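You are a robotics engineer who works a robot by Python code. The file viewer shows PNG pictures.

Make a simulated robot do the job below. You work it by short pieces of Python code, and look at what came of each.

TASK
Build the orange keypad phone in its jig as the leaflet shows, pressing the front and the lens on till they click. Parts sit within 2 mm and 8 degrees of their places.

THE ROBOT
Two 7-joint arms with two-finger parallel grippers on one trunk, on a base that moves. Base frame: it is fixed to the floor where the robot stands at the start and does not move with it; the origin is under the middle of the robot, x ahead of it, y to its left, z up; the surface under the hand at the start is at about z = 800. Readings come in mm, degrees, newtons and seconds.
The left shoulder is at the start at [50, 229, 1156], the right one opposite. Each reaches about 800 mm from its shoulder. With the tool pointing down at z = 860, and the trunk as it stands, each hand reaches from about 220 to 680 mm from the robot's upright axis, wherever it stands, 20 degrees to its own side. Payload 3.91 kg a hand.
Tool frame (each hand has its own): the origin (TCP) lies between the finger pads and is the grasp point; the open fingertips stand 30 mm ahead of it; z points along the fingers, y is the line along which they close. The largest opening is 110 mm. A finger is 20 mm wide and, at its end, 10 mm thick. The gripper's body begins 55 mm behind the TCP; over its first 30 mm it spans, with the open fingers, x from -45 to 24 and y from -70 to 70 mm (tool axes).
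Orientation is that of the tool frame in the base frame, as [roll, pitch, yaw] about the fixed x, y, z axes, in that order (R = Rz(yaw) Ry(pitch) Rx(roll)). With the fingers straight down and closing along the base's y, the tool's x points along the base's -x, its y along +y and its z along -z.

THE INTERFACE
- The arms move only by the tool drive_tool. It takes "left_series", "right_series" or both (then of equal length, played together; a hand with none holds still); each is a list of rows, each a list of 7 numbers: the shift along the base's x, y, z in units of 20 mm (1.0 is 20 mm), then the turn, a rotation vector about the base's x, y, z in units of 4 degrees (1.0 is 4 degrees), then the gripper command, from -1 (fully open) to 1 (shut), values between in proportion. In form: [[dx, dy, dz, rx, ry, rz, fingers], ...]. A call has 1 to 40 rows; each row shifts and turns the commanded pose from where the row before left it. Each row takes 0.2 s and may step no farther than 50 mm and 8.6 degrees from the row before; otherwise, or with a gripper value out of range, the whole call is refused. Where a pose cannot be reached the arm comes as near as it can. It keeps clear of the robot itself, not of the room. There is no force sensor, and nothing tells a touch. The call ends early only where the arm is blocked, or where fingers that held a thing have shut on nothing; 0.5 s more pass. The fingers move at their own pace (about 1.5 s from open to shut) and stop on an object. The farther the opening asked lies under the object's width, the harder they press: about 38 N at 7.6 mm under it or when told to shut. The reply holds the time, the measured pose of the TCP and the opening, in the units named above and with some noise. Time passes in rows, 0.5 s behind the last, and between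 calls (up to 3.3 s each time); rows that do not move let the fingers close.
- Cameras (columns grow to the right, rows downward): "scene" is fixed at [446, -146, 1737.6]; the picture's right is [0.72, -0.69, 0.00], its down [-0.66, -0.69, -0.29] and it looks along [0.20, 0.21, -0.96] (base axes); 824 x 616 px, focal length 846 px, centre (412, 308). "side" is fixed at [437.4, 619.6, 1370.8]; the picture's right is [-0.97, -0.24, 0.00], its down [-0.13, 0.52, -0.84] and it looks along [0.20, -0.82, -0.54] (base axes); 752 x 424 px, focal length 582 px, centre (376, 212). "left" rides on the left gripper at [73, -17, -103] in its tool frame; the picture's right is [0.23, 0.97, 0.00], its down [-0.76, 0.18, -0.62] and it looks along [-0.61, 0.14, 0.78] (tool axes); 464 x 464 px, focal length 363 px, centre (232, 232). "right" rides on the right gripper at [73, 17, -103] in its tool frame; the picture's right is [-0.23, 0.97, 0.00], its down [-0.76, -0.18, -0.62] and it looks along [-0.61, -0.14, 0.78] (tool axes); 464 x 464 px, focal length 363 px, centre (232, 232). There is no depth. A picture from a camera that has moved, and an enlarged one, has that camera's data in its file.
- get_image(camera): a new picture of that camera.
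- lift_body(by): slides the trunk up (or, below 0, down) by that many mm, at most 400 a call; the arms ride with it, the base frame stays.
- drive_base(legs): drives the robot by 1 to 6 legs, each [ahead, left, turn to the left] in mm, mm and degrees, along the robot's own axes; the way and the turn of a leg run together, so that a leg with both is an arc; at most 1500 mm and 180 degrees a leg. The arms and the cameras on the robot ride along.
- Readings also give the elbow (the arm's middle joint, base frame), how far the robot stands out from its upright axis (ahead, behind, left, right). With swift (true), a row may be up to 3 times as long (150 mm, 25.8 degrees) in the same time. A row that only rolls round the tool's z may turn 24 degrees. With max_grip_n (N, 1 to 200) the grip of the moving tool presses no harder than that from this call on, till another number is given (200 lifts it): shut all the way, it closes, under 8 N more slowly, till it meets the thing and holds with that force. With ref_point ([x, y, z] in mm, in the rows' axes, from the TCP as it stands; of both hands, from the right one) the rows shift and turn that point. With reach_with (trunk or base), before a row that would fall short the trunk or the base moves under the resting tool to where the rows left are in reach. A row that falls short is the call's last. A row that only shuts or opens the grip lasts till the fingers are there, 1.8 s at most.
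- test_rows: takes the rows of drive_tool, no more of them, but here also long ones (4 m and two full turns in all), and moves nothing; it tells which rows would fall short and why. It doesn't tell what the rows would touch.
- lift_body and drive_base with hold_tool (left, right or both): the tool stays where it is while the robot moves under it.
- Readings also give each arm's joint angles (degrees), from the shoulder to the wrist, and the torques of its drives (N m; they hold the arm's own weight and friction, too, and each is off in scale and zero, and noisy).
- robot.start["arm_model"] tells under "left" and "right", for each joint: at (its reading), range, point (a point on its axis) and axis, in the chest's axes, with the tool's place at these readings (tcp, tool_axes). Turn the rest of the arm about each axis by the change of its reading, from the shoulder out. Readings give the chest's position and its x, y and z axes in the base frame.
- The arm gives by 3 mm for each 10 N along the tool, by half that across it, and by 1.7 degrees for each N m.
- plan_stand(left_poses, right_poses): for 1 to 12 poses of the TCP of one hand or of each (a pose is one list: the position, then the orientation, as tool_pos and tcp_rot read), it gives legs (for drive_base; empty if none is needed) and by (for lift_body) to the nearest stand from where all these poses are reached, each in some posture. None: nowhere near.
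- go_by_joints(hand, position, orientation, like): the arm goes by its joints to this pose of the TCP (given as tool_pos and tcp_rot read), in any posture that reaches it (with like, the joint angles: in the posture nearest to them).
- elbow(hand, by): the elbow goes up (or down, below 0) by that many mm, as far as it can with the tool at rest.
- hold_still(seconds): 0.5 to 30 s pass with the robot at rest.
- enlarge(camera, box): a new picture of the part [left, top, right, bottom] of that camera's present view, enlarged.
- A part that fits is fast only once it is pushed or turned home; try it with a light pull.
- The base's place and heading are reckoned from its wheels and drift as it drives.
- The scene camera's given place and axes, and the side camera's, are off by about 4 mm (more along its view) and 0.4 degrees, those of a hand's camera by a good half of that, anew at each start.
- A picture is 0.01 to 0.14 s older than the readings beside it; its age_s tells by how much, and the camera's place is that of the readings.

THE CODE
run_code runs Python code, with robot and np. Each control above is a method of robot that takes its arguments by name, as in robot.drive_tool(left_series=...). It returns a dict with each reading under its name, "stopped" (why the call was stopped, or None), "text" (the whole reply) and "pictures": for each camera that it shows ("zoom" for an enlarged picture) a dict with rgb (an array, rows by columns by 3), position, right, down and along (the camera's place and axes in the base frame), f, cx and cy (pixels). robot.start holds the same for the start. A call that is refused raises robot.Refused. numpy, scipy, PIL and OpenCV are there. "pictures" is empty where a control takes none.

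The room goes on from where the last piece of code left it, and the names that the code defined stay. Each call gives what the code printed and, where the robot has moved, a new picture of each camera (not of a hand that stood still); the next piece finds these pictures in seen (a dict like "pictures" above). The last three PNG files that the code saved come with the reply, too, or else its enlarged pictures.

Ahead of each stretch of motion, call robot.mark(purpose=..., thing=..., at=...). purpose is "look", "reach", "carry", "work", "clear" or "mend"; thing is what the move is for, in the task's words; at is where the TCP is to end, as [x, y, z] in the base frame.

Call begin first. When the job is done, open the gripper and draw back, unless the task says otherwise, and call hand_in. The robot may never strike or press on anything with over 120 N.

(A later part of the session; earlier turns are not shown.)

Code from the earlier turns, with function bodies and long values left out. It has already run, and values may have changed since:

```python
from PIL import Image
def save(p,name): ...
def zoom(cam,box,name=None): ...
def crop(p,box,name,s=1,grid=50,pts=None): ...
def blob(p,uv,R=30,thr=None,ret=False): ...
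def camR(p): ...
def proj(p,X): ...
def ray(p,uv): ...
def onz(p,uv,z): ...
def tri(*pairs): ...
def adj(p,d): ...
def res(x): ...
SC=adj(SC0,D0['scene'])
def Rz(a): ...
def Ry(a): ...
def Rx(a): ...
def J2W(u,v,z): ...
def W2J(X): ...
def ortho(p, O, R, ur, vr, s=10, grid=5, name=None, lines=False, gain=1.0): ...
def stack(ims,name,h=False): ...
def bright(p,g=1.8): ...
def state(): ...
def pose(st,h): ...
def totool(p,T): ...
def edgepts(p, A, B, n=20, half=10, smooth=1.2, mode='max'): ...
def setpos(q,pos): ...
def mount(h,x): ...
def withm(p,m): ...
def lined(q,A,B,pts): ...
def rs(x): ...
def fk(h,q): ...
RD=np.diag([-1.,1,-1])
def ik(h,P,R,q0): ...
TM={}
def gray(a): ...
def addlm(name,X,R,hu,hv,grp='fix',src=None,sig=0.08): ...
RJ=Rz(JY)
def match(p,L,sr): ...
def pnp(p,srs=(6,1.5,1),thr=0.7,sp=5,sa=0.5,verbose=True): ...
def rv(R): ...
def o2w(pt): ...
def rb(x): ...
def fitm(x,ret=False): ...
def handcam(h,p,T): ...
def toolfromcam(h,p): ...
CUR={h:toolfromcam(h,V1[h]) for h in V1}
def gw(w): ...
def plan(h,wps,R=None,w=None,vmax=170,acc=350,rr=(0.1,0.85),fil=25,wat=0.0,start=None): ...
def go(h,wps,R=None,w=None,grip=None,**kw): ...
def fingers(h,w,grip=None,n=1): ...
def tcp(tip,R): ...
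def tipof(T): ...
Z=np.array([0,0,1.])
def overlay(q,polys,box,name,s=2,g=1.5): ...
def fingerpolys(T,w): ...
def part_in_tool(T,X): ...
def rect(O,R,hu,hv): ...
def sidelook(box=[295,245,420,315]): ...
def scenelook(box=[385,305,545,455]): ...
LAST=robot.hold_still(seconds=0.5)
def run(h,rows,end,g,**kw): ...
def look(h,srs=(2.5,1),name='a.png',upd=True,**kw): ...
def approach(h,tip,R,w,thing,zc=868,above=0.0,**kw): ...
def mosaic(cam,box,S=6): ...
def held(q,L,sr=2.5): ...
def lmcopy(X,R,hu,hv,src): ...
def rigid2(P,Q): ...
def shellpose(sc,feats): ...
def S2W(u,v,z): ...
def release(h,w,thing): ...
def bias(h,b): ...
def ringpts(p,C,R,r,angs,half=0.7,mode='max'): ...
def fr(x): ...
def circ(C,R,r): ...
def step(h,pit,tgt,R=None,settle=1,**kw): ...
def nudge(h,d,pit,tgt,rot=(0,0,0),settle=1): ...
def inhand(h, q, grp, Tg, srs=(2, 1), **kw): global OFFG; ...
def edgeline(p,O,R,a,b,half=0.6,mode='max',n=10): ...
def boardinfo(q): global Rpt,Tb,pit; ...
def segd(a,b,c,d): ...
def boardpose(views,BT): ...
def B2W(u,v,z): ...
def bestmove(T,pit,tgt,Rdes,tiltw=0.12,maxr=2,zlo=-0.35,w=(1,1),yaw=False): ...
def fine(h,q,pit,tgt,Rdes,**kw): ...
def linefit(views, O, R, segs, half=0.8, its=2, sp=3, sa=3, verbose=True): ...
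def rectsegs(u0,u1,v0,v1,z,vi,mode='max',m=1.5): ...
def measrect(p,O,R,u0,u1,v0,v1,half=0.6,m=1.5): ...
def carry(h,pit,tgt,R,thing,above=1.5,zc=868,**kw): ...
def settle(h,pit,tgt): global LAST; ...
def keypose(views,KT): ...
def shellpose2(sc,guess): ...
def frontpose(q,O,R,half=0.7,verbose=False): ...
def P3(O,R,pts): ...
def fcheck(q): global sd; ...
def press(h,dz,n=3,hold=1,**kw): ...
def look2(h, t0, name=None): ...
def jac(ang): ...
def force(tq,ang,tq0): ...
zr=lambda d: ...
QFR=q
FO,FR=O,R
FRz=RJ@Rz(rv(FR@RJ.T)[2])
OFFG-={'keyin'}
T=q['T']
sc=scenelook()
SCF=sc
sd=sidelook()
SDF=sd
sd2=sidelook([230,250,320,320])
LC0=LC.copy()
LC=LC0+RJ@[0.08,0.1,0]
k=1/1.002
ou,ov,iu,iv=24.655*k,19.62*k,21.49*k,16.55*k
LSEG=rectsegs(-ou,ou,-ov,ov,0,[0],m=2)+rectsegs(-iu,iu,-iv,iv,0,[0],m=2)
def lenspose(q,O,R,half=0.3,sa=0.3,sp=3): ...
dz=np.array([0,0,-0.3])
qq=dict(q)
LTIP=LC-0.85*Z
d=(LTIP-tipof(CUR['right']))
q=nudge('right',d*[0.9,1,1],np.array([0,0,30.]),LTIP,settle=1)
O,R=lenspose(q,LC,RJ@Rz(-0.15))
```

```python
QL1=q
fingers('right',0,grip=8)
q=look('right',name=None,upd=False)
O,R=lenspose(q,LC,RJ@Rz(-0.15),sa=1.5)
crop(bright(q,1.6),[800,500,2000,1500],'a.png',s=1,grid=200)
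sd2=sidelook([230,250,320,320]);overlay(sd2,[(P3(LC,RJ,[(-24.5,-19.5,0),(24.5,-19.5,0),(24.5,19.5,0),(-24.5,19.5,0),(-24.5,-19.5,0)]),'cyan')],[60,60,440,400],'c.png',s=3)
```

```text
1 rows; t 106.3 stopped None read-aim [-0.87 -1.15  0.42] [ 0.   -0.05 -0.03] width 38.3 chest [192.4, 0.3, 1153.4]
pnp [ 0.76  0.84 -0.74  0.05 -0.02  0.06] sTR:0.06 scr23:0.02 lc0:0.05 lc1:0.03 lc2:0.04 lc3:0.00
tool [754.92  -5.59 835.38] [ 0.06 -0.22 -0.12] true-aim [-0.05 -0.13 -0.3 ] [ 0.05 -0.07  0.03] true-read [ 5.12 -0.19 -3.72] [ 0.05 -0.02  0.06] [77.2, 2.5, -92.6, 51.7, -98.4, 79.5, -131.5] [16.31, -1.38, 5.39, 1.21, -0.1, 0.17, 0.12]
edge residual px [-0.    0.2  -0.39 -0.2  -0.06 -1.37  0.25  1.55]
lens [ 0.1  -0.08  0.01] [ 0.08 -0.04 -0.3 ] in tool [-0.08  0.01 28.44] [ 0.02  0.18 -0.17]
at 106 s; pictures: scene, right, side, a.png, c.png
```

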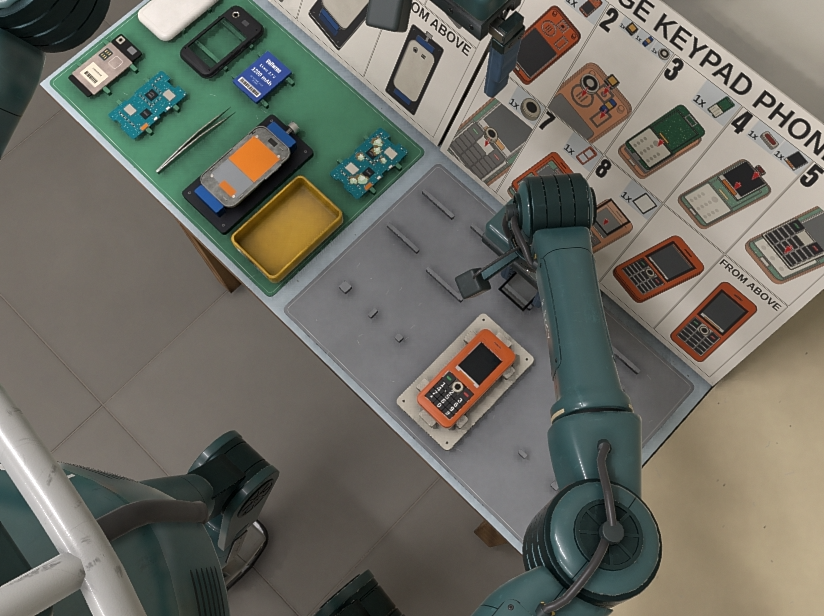

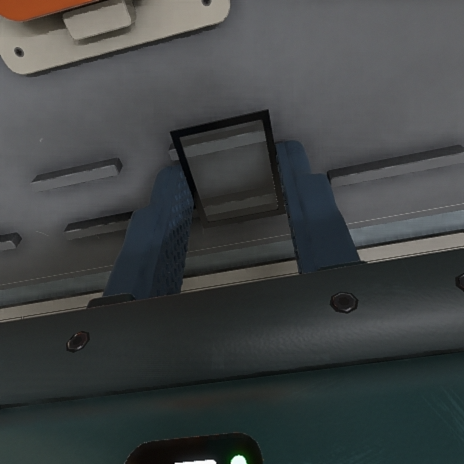

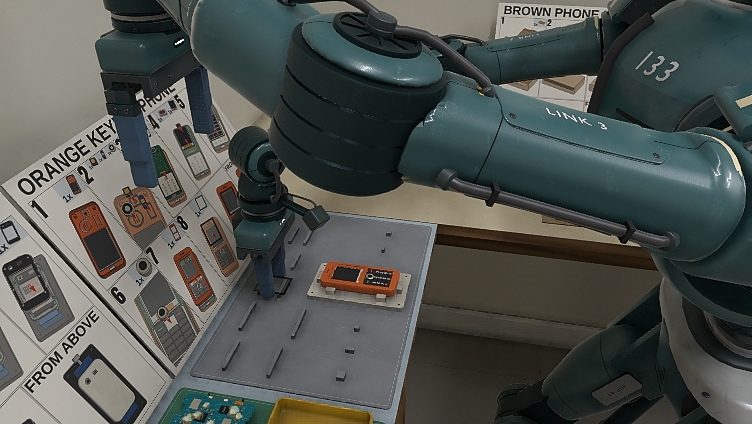

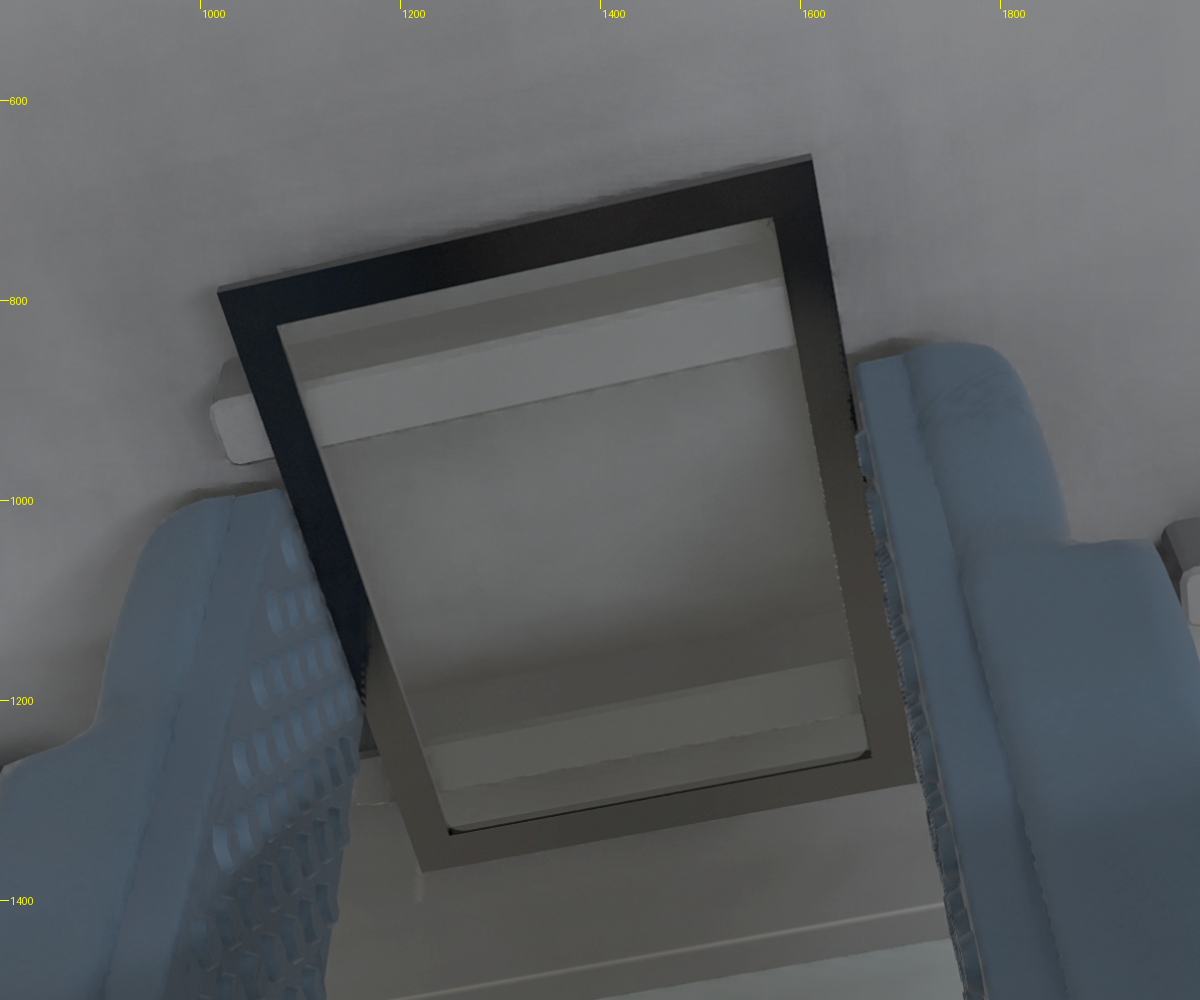

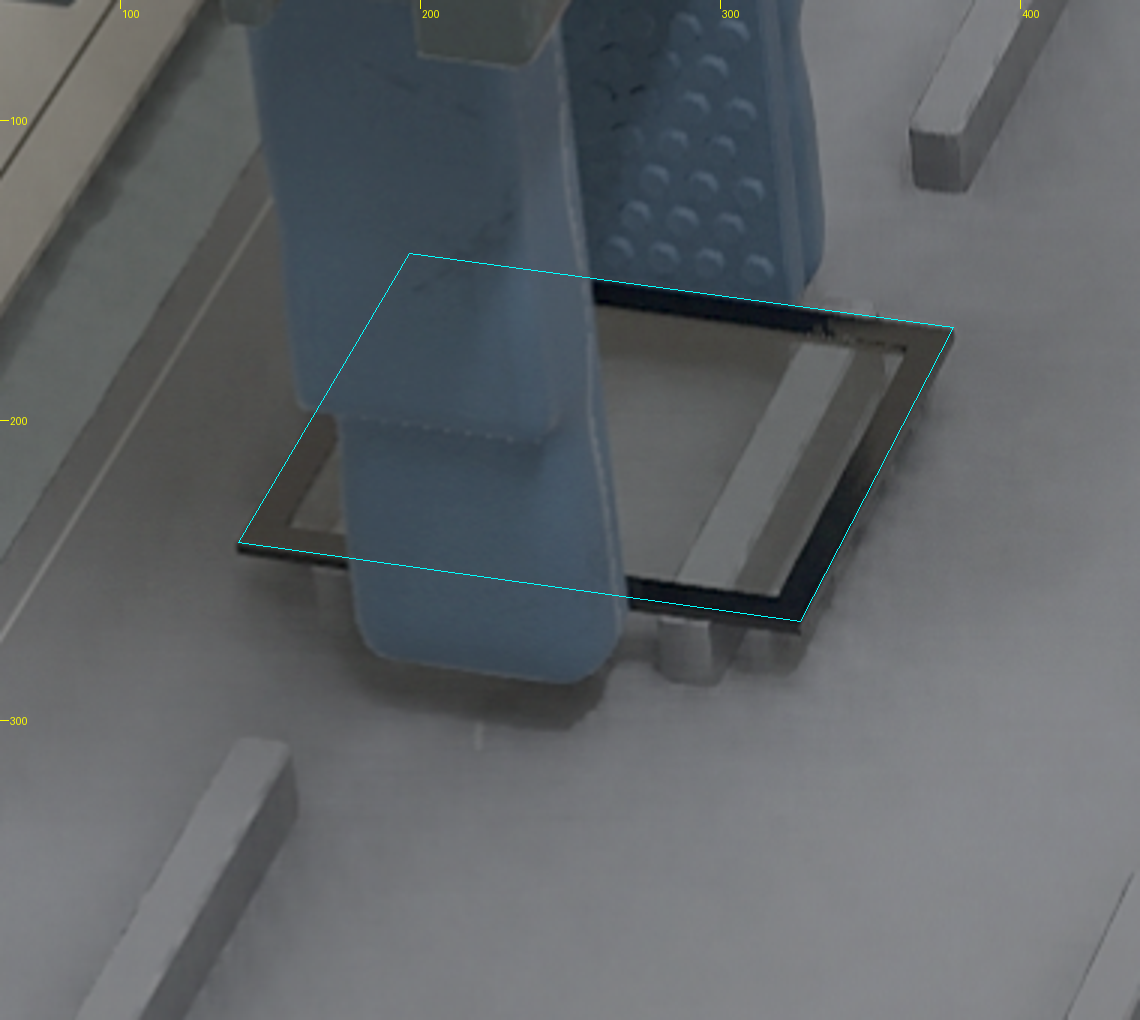

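```python
T=q['T'];pit=np.array([-0.04,0.03,28.47]);Rpt=T[1].T@(RJ@Rz(-0.2))
OFFG|={'lens'}
RC=FO+FRz@[20.23,-0.06,0];RC[2]=823.52
LT=RC+2.2*Z
CUR['right']=T
q=carry('right',pit,LT,FRz@Rpt.T,'lens',above=1.8,zc=876,vmax=110)
def lcheck(q):
    global sd
    T=q['T'];print('rot',rv(T[1]@Rpt@FRz.T))
    O,R=linefit([q],T[0]+T[1]@pit,T[1]@Rpt,LSEG,half=0.3,sa=1,sp=1);print('in tool',part_in_tool(T,O),'ERR',(O-LT)@RJ,rv(R@FRz.T))
    crop(bright(q,1.5),[800,500,2000,1500],'a.png',s=1,grid=200)
    sd=sidelook();crop(bright(sd,1.4),[100,100,500,400],'b.png',s=3,grid=100)
lcheck(q)
```

```text
14 rows; t 109.2 stopped None read-aim [-0.57 -0.97  0.51] [ 0.24  0.23 -0.06] width 38.2 chest [192.4, 0.4, 1153.4]
pnp [ 0.31  1.46  0.15 -0.02 -0.02  0.11] scr0:0.02 scr1:0.04 scr12:0.09 scr13:0.05 scr16:0.02 ikG:0.06 ikR:0.04 ik0:0.02 ik1:0.01 ik2:0.01 ik5:0.02 fslot:0.10
tool [646.97 -35.85 856.68] [ 0.28 -0.01 -0.07] true-aim [-0.21  0.58  0.69] [0.22 0.21 0.05] true-read [ 4.67  0.35 -2.82] [-0.02 -0.02  0.11] [78.4, 20.2, -94.0, 91.5, -101.1, 82.0, -109.2] [13.78, -0.28, 7.05, 1.65, -0.13, 0.12, 0.05]
PART ERR (J) [-0.29  0.7   2.49] tip z 826.68
rot [0.22 0.21 0.05]
edge residual px [ 3.13  0.25 -0.36 -0.2  -0.04 -0.26  0.25  1.51]
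in tool [-0.48  0.02 29.25] ERR [0.16 0.69 1.71] [ 0.2  -0.37 -0.08]
at 109 s; pictures: scene, right, side, a.png, b.png
```

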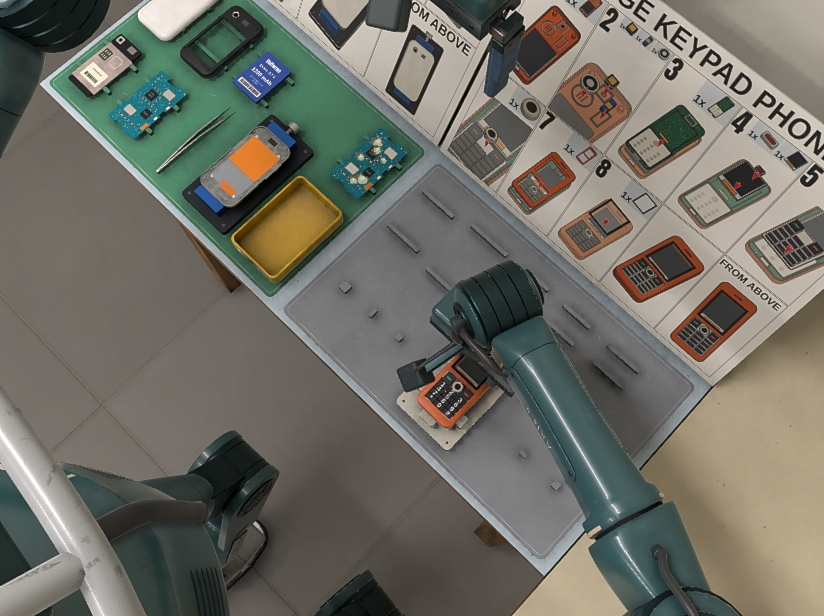

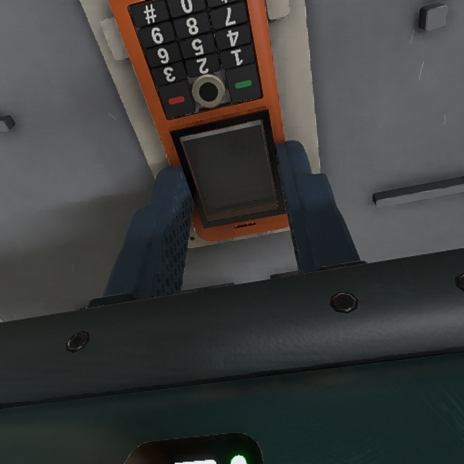

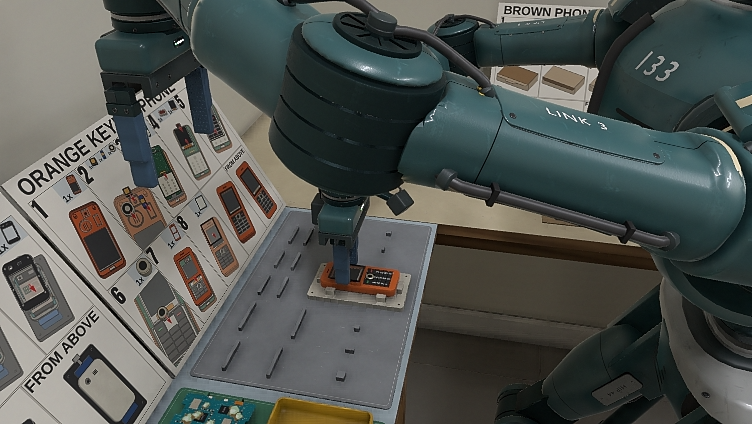

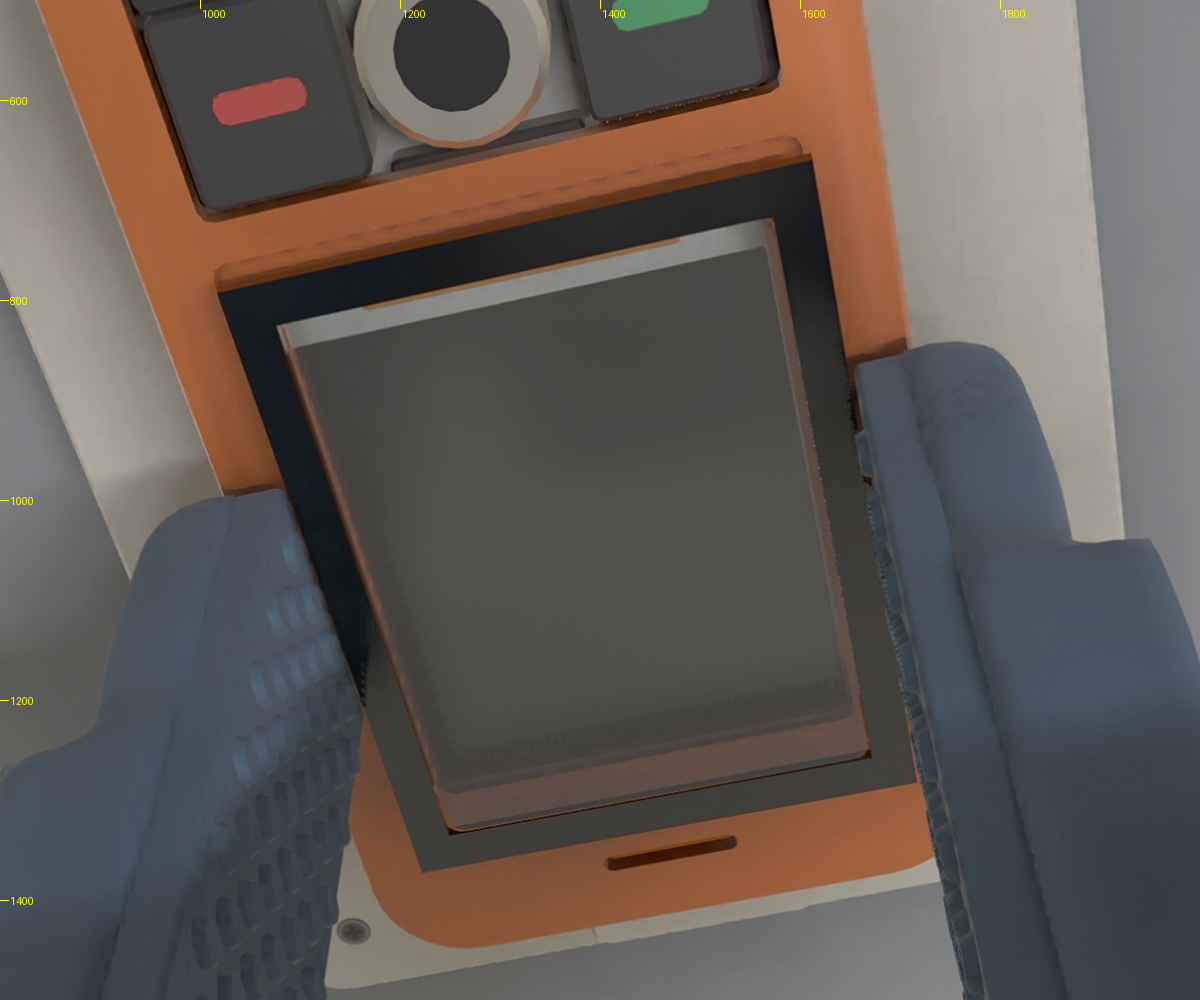

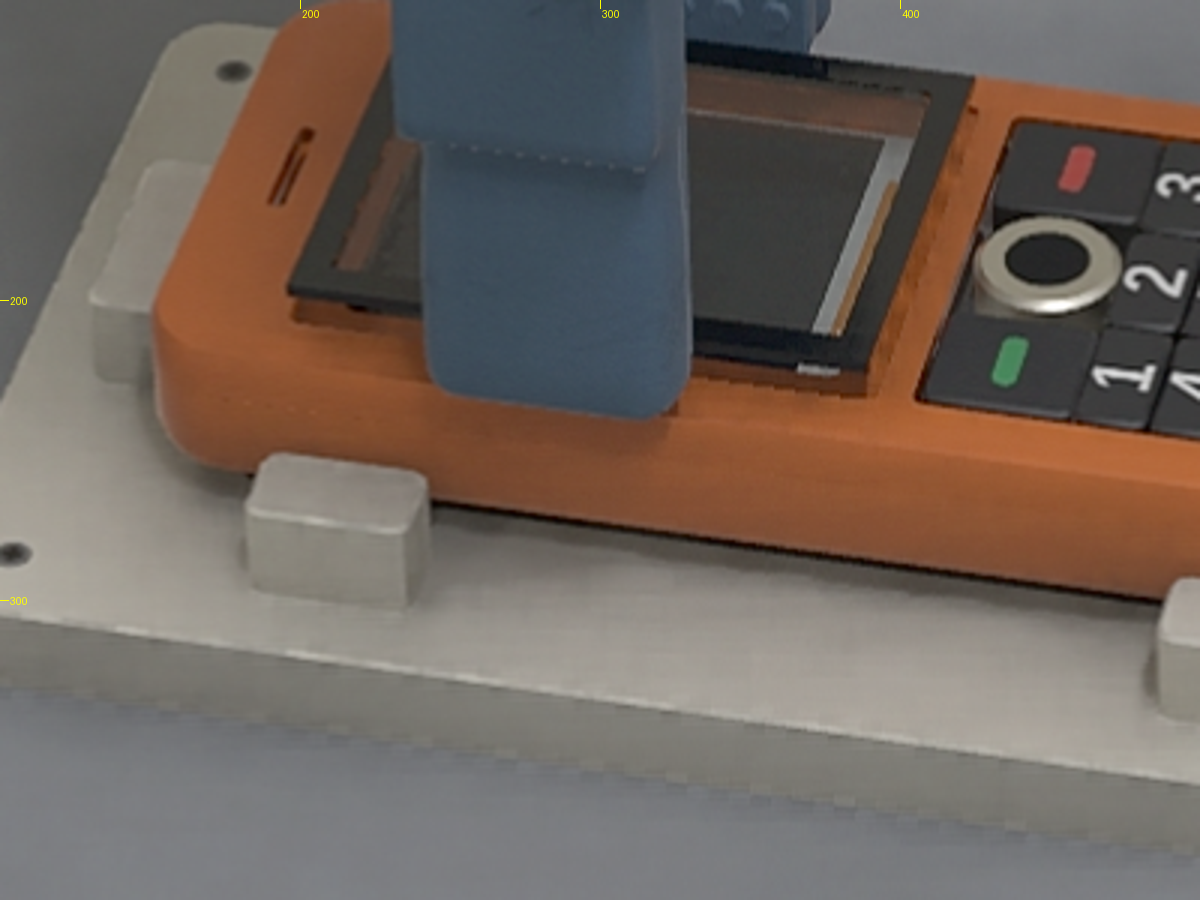

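```python
CUR['right']=q['T']
q=nudge('right',RJ@np.array([0.29,-0.68,-2.35]),pit,LT,settle=1)
lcheck(q)
```

```text
2 rows; t 109.7 stopped None read-aim [ 1.12 -0.59  1.07] [ 0.02  0.02 -0.11] width 38.2 chest [192.4, 0.3, 1153.4]
pnp [-1.28  0.1  -0.86 -0.01 -0.12  0.07] sTR:0.14 scr0:0.15 scr1:0.06 scr12:0.25 scr13:0.23 ikG:0.03 ikR:0.04 ik0:0.04 ik1:0.02 ik2:0.01 ik5:0.01 fslot:0.18
tool [647.36 -36.93 854.7 ] [ 0.29 -0.11 -0.11] true-aim [ 0.07 -0.42  0.36] [ 0.01 -0.1  -0.03] true-read [ 3.26 -1.03 -3.7 ] [-0.01 -0.12  0.07] [78.3, 20.2, -94.2, 91.3, -101.2, 81.8, -109.4] [13.59, -0.36, 6.92, 1.5, -0.18, 0.07, 0.06]
asked [ 0.31 -0.67 -2.35] PART ERR (J) [ 0.11 -0.4   0.51] tip z 824.7
rot [0.23 0.11 0.02]
edge residual px [ 3.14  0.24 -0.3  -0.23 -0.13 -0.26  0.33  1.56]
in tool [-0.46  0.02 29.2 ] ERR [ 0.53 -0.4  -0.22] [ 0.23 -0.43 -0.11]
at 110 s; pictures: scene, side, a.png, b.png
```

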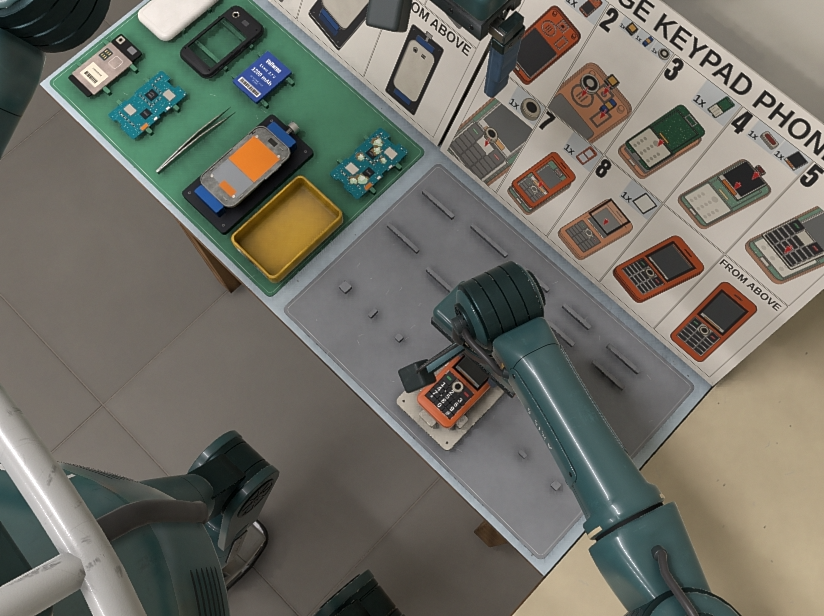

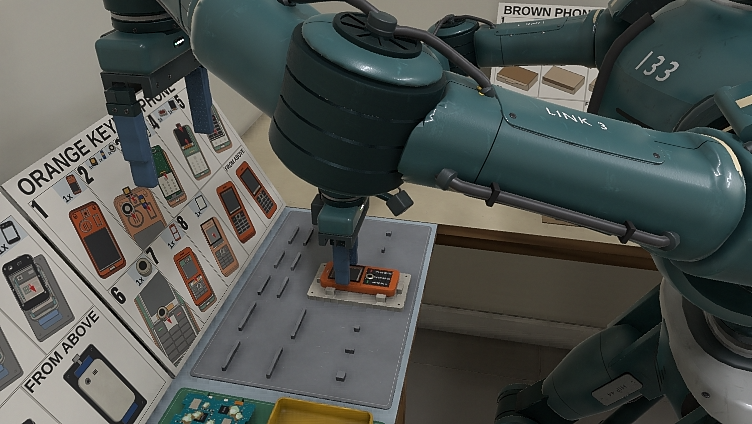

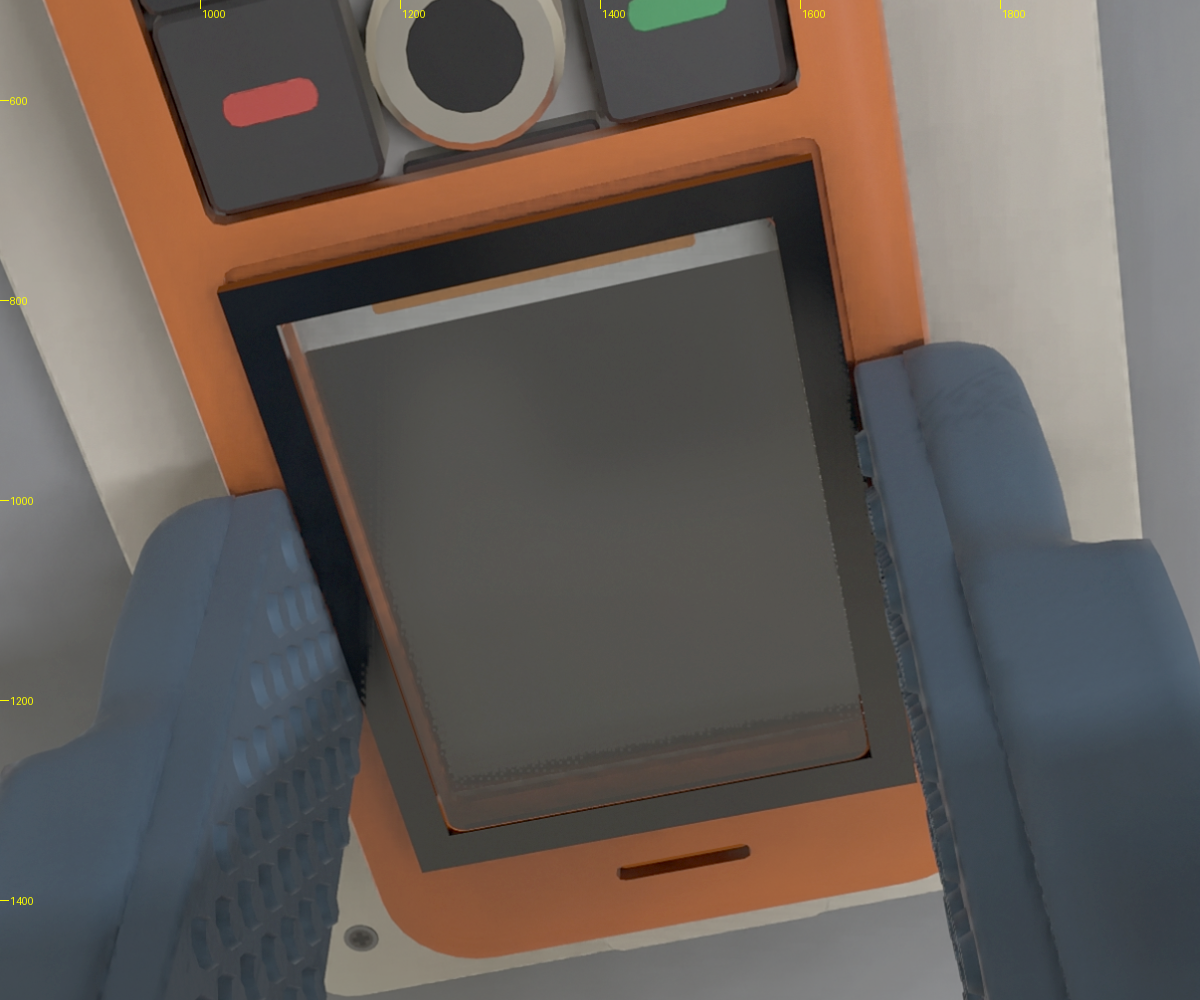

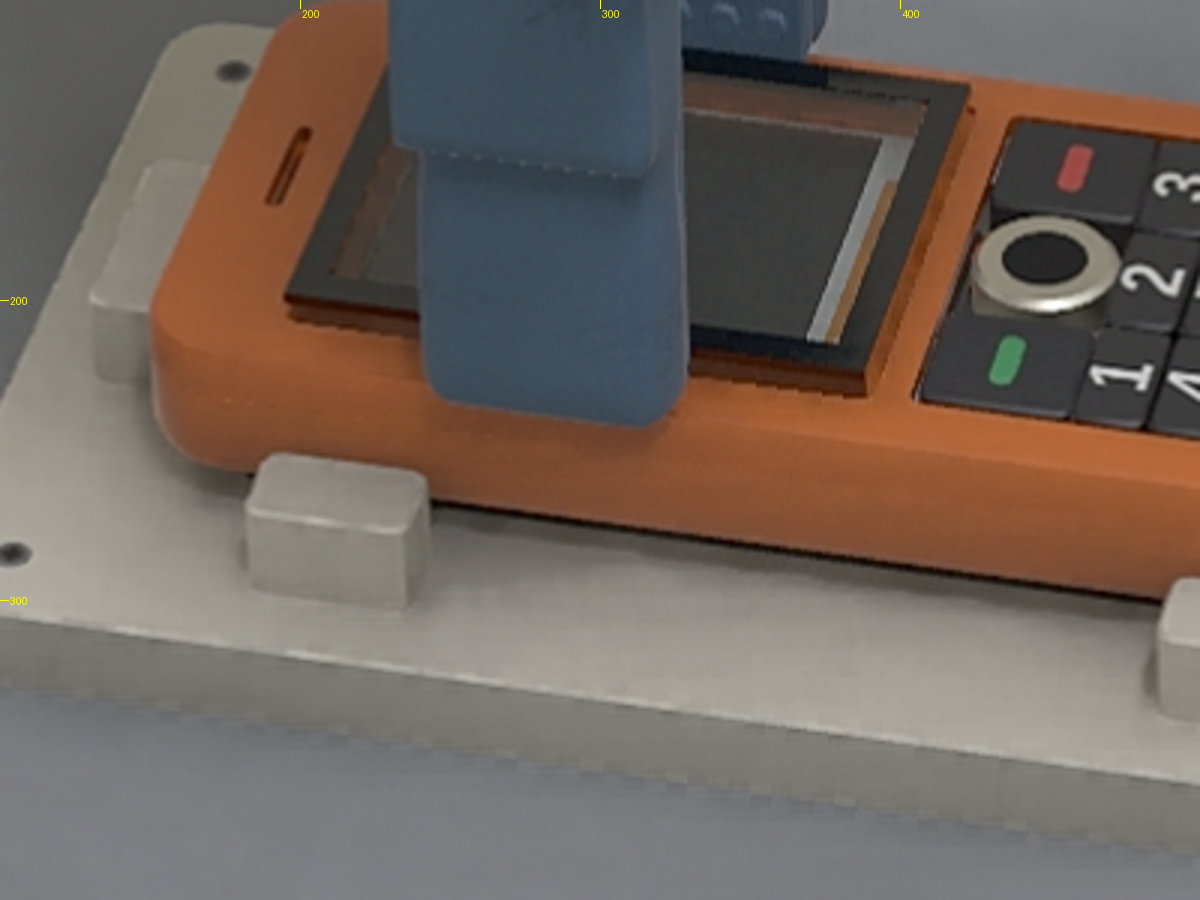

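```python
def phoneshift(p,ref,pts):
    for nm,(u,v,z,hu,hv) in pts.items():
        m=match(p,lmcopy(FO+FRz@[u,v,z],FRz,hu,hv,ref),1.5)
        print(p['cam'],nm,None if m is None else (m[0][:2],round(float(m[1]),2)))
PP=dict(G=(-14.5,12.7,0.55,3,5),R=(-14.5,-13,0.55,3,5),star=(-42,12.7,0.55,4,4),hash=(-43,-13,0.55,4,4),slot=(50.3,0,0,2.5,7))
phoneshift(sd,SDF,PP);sc=scenelook();phoneshift(sc,SCF,PP)
def relook(q,grps):
    global OFFG
    keep=set(OFFG);OFFG={L['grp'] for L in TM.values()}-set(grps)
    try: q2=pnp(q,srs=(1.5,1),sp=1.0,sa=0.05)
    finally: OFFG=keep
    q2['T']=toolfromcam('right',q2);return q2
Tr=pose(LAST,'right')
q0=handcam('right',mosaic('right',[0,0,464,320]),(q['T'][0],Tr[1]))
for gset in(['fix'],['keyin']):
    q2=relook(q0,gset);T=q2['T'];print(gset,(T[0]+T[1]@pit-LT)@RJ,tipof(T)[2],rv(T[1]@Rpt@FRz.T))
stack([ortho(sc,RC+2.6*Z,FRz,(-32,32),(-27,27),s=12,gain=1.3),ortho(sd,RC+2.6*Z,FRz,(-32,32),(-27,27),s=12,gain=1.5)],'b.png',h=True)
```

```text
side G (array([ 0.2 , -0.02]), 0.99)
side R (array([ 0.2 , -0.07]), 0.99)
side star (array([ 0.2 , -0.06]), 0.99)
side hash (array([ 0.21, -0.03]), 0.99)
side slot (array([ 0.21, -0.11]), 0.97)
scene G (array([ 0.22, -0.01]), 1.0)
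scene R (array([ 0.22, -0.02]), 1.0)
scene star (array([ 0.23, -0.04]), 1.0)
scene hash (array([ 0.22, -0.04]), 0.99)
scene slot None
pnp [ 0.18 -0.14  0.05 -0.    0.    0.06] sTR:0.12 scr0:0.01 scr1:0.09 scr12:0.16 scr13:0.24
['fix'] [ 0.25 -0.46  0.56] 824.7468253608087 [0.24 0.23 0.01]
pnp [ 0.06 -0.08 -0.14 -0.    0.    0.04] ikG:0.03 ikR:0.04 ik0:0.04 ik1:0.01 ik2:0.01 ik5:0.03 fslot:0.15
['keyin'] [ 0.12 -0.42  0.36] 824.5515861757706 [ 0.24  0.23 -0.02]
at 110 s; pictures: b.png
```

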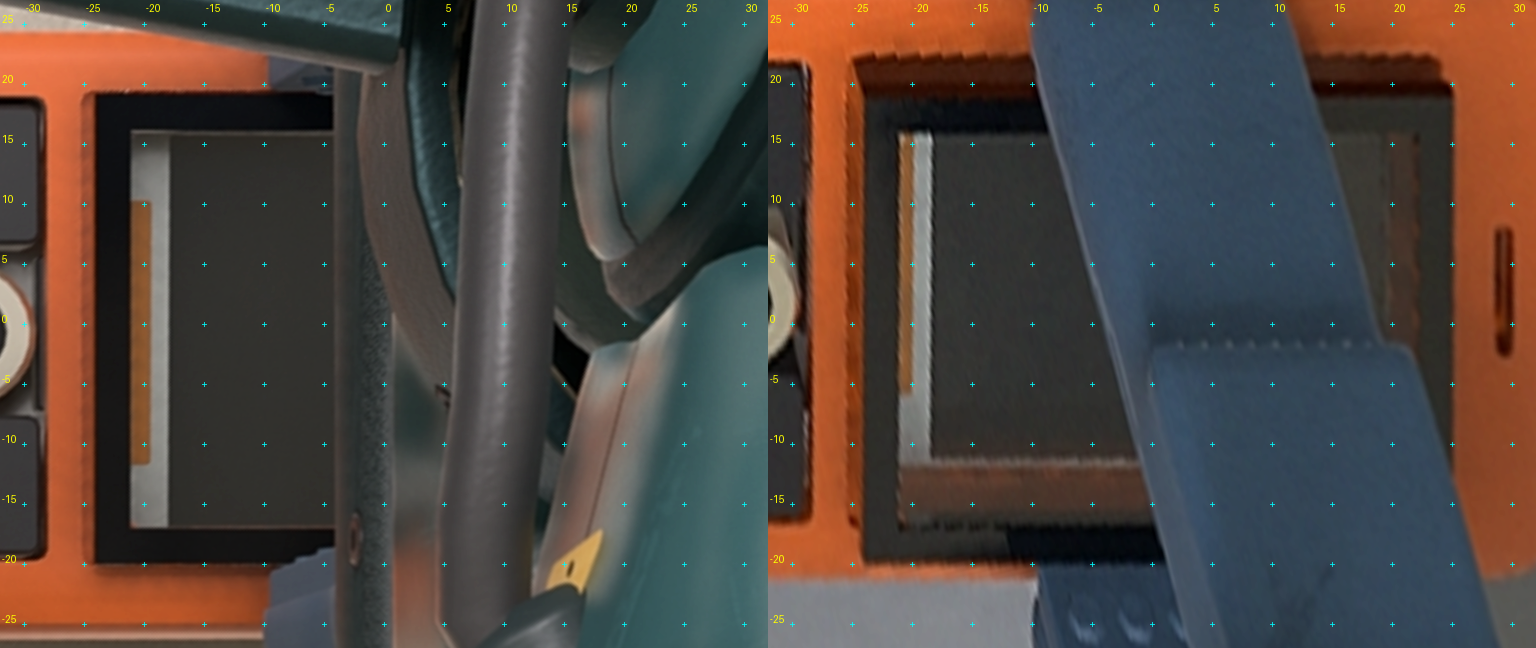

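```python
for k,L in TM.items():
    if L['grp']=='keyin': L['X']=L['X']+FRz@[0.22,-0.03,0]
RC=RC+FRz@[0.22,-0.03,0]
q=release('right',44,'lens')
crop(bright(q,1.5),[800,500,2000,1500],'a.png',s=1,grid=200)
sd=sidelook();crop(bright(sd,1.4),[100,100,500,400],'b.png',s=3,grid=100)
sc=scenelook();phoneshift(sd,SDF,PP);phoneshift(sc,SCF,PP)
stack([ortho(p,RC+0.5*Z,FRz,(-29,29),(-24,24),s=10,gain=1.5) for p in (sc,sd,q)],'c.png',h=True)
```

```text
1 rows; t 110.3 stopped None read-aim [ 1.07 -0.29  0.71] [ 0.01  0.12 -0.07] width 44.3 chest [192.4, 0.3, 1153.4]
pnp [-0.92  0.11 -0.7  -0.03 -0.03  0.11] sTR:0.02 scr0:0.05 scr1:0.05 scr12:0.11 scr13:0.06 ikG:0.06 ikR:0.03 ik0:0.02 ik1:0.02 ik2:0.01 ik5:0.01 fslot:0.10
tool [647.56 -36.9  854.65] [ 0.27 -0.02 -0.07] true-aim [ 0.22 -0.08  0.06] [-0.02  0.09  0.04] true-read [ 3.46 -1.   -3.65] [-0.03 -0.03  0.11] [78.3, 20.2, -94.2, 91.3, -101.2, 81.8, -109.4] [14.05, -0.75, 6.66, 1.69, -0.1, 0.14, 0.11]
side G (array([ 0.27, -0.03]), 0.99)
side R (array([ 0.28, -0.05]), 0.99)
side star (array([ 0.28, -0.05]), 0.99)
side hash (array([ 0.27, -0.02]), 0.99)
side slot (array([ 0.27, -0.09]), 0.97)
scene G (array([ 0.28, -0.02]), 1.0)
scene R (array([ 0.28, -0.02]), 1.0)
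scene star (array([ 0.28, -0.04]), 0.99)
scene hash (array([ 0.27, -0.03]), 0.99)
scene slot None
at 110 s; pictures: scene, right, side, a.png, b.png, c.png
```

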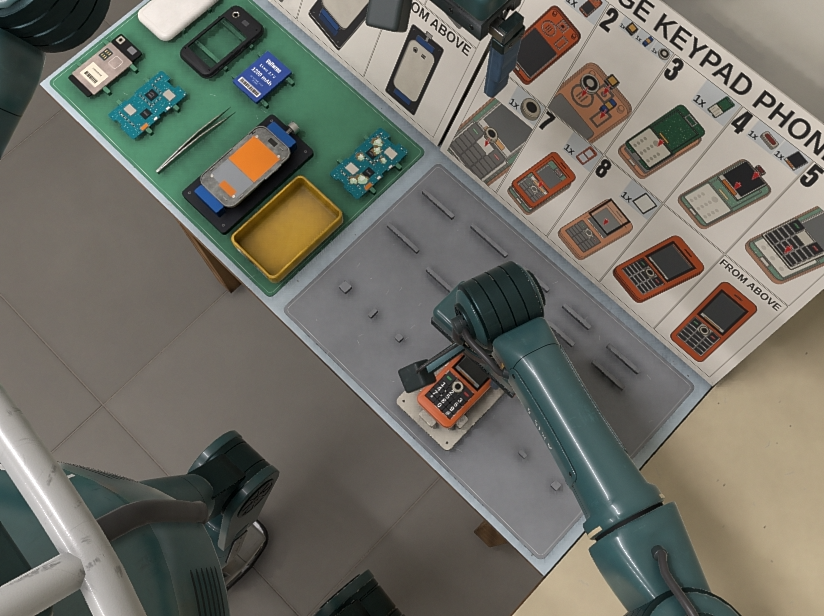

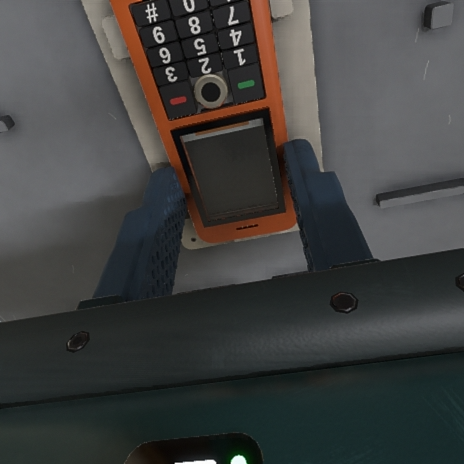

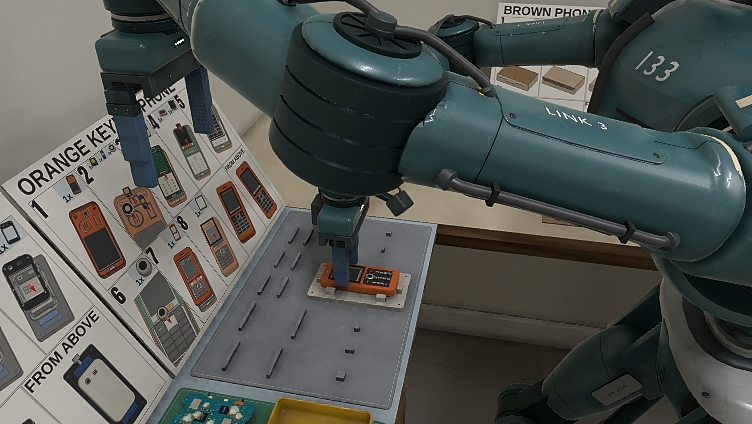

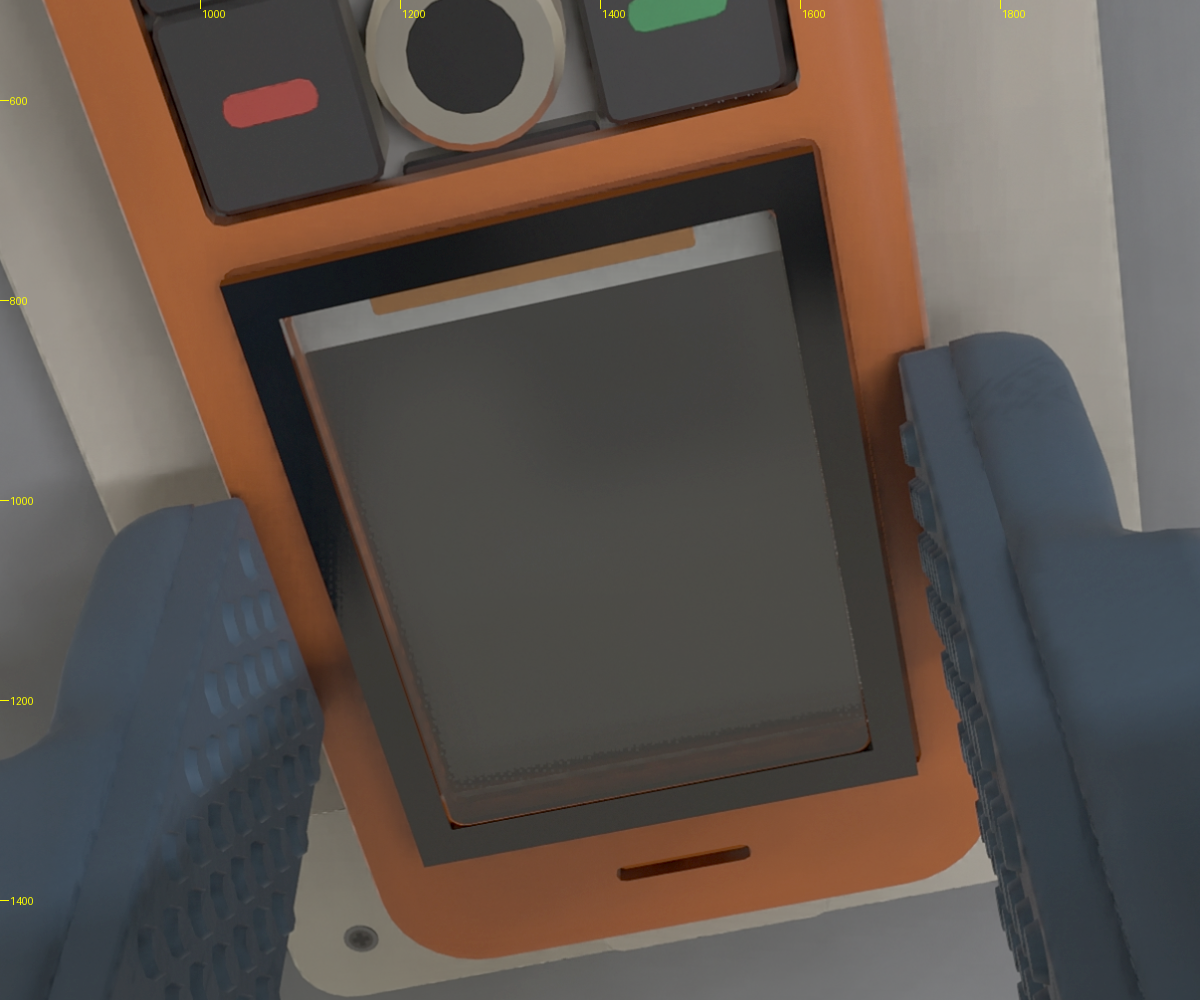

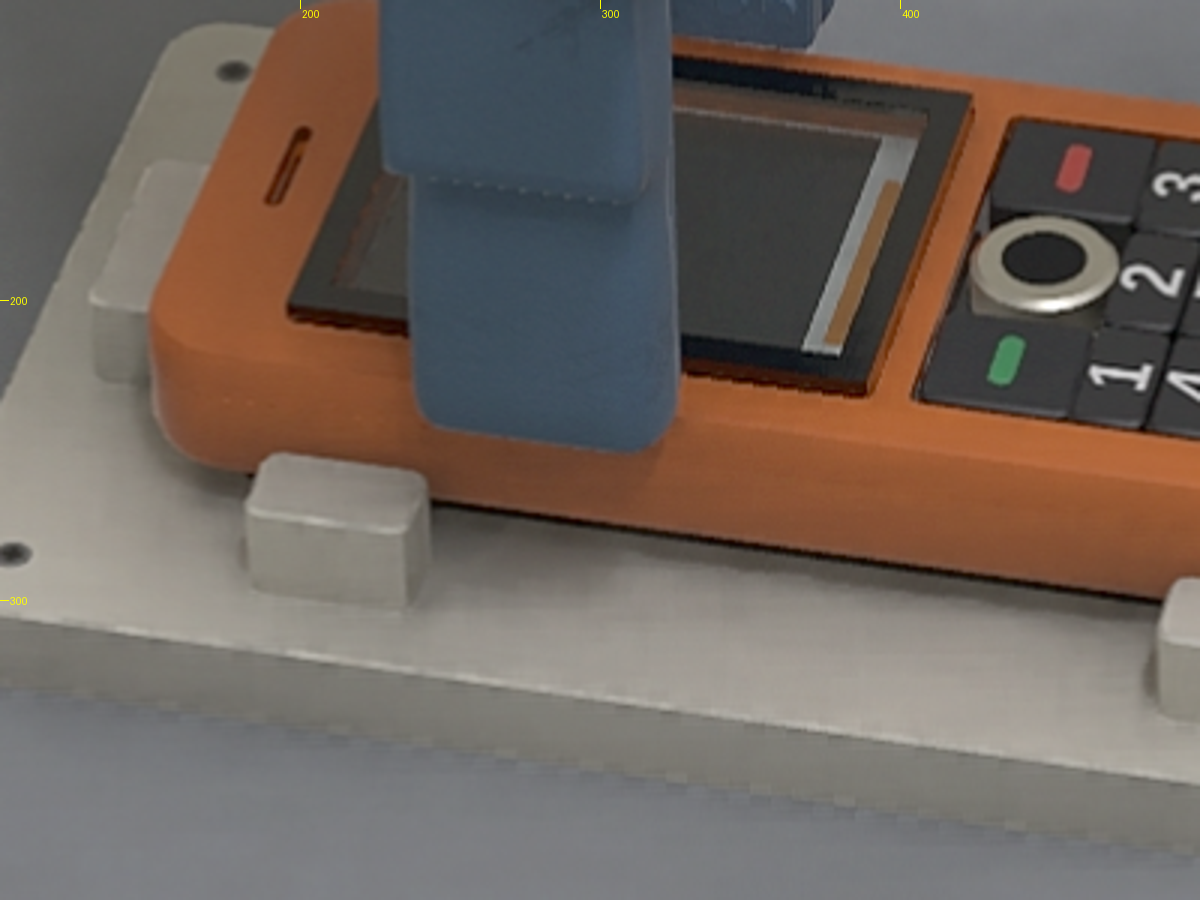

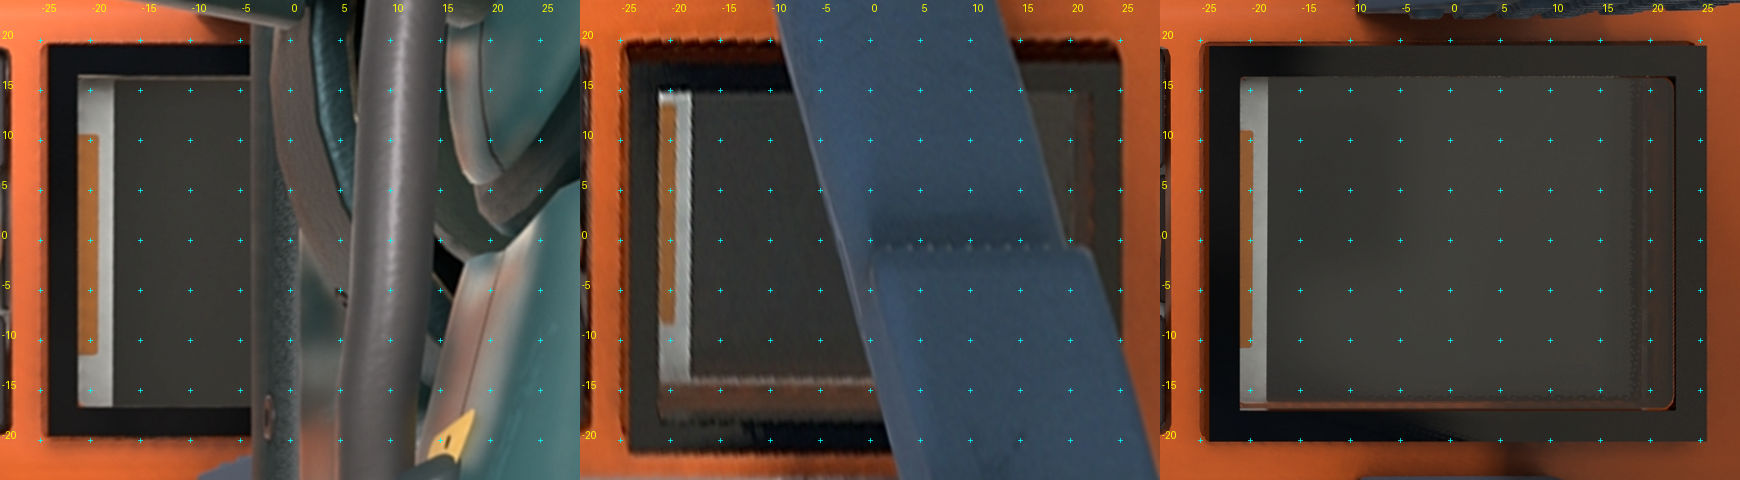

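```python
RC=RC+FRz@[0.06,0,0]
for k,L in TM.items():
    if L['grp']=='keyin': L['X']=L['X']+FRz@[0.06,0,0]
QL2,SDL2,SCL2=q,sd,sc
o_u,o_v,i_u,i_v=24.58,19.55,21.55,16.55
LS3=[((o_u,-17,0),(o_u,17,0),'max',[0]),((-22,-o_v,0),(22,-o_v,0),'max',[0]),((-22,o_v,0),(22,o_v,0),'max',[0]),((-i_u,-14,0),(-i_u,14,0),'max',[0,1,2]),
     ((-23,-o_v,0),(-12,-o_v,0),'max',[2]),((-12,-o_v,0),(5,-o_v,0),'max',[2]),((o_u,0,0),(o_u,16,0),'max',[2]),((-22,o_v,0),(-10,o_v,0),'max',[1]),((-21,i_v,0),(-18.5,i_v,0),'max',[2])]
O,R=linefit([q,sc,sd],RC+FRz@[-0.1,-0.15,1.6],FRz,LS3,half=0.5)
print('lens rel recess',(O-RC)@FRz,rv(R@FRz.T))
stack([ortho(p,O,R,(-29,29),(-24,24),s=10,gain=1.5) for p in (sc,sd,q)],'c.png',h=True)
OL2,RL2=O,R
```

```text
edge residual px [-0.09  0.83 -0.57 -0.1   0.25 -0.01 -0.1  -0.23  0.24 -0.5   0.03]
lens rel recess [-0.05 -0.18  1.93] [-0.06 -0.17 -0.07]
at 110 s; pictures: c.png
```

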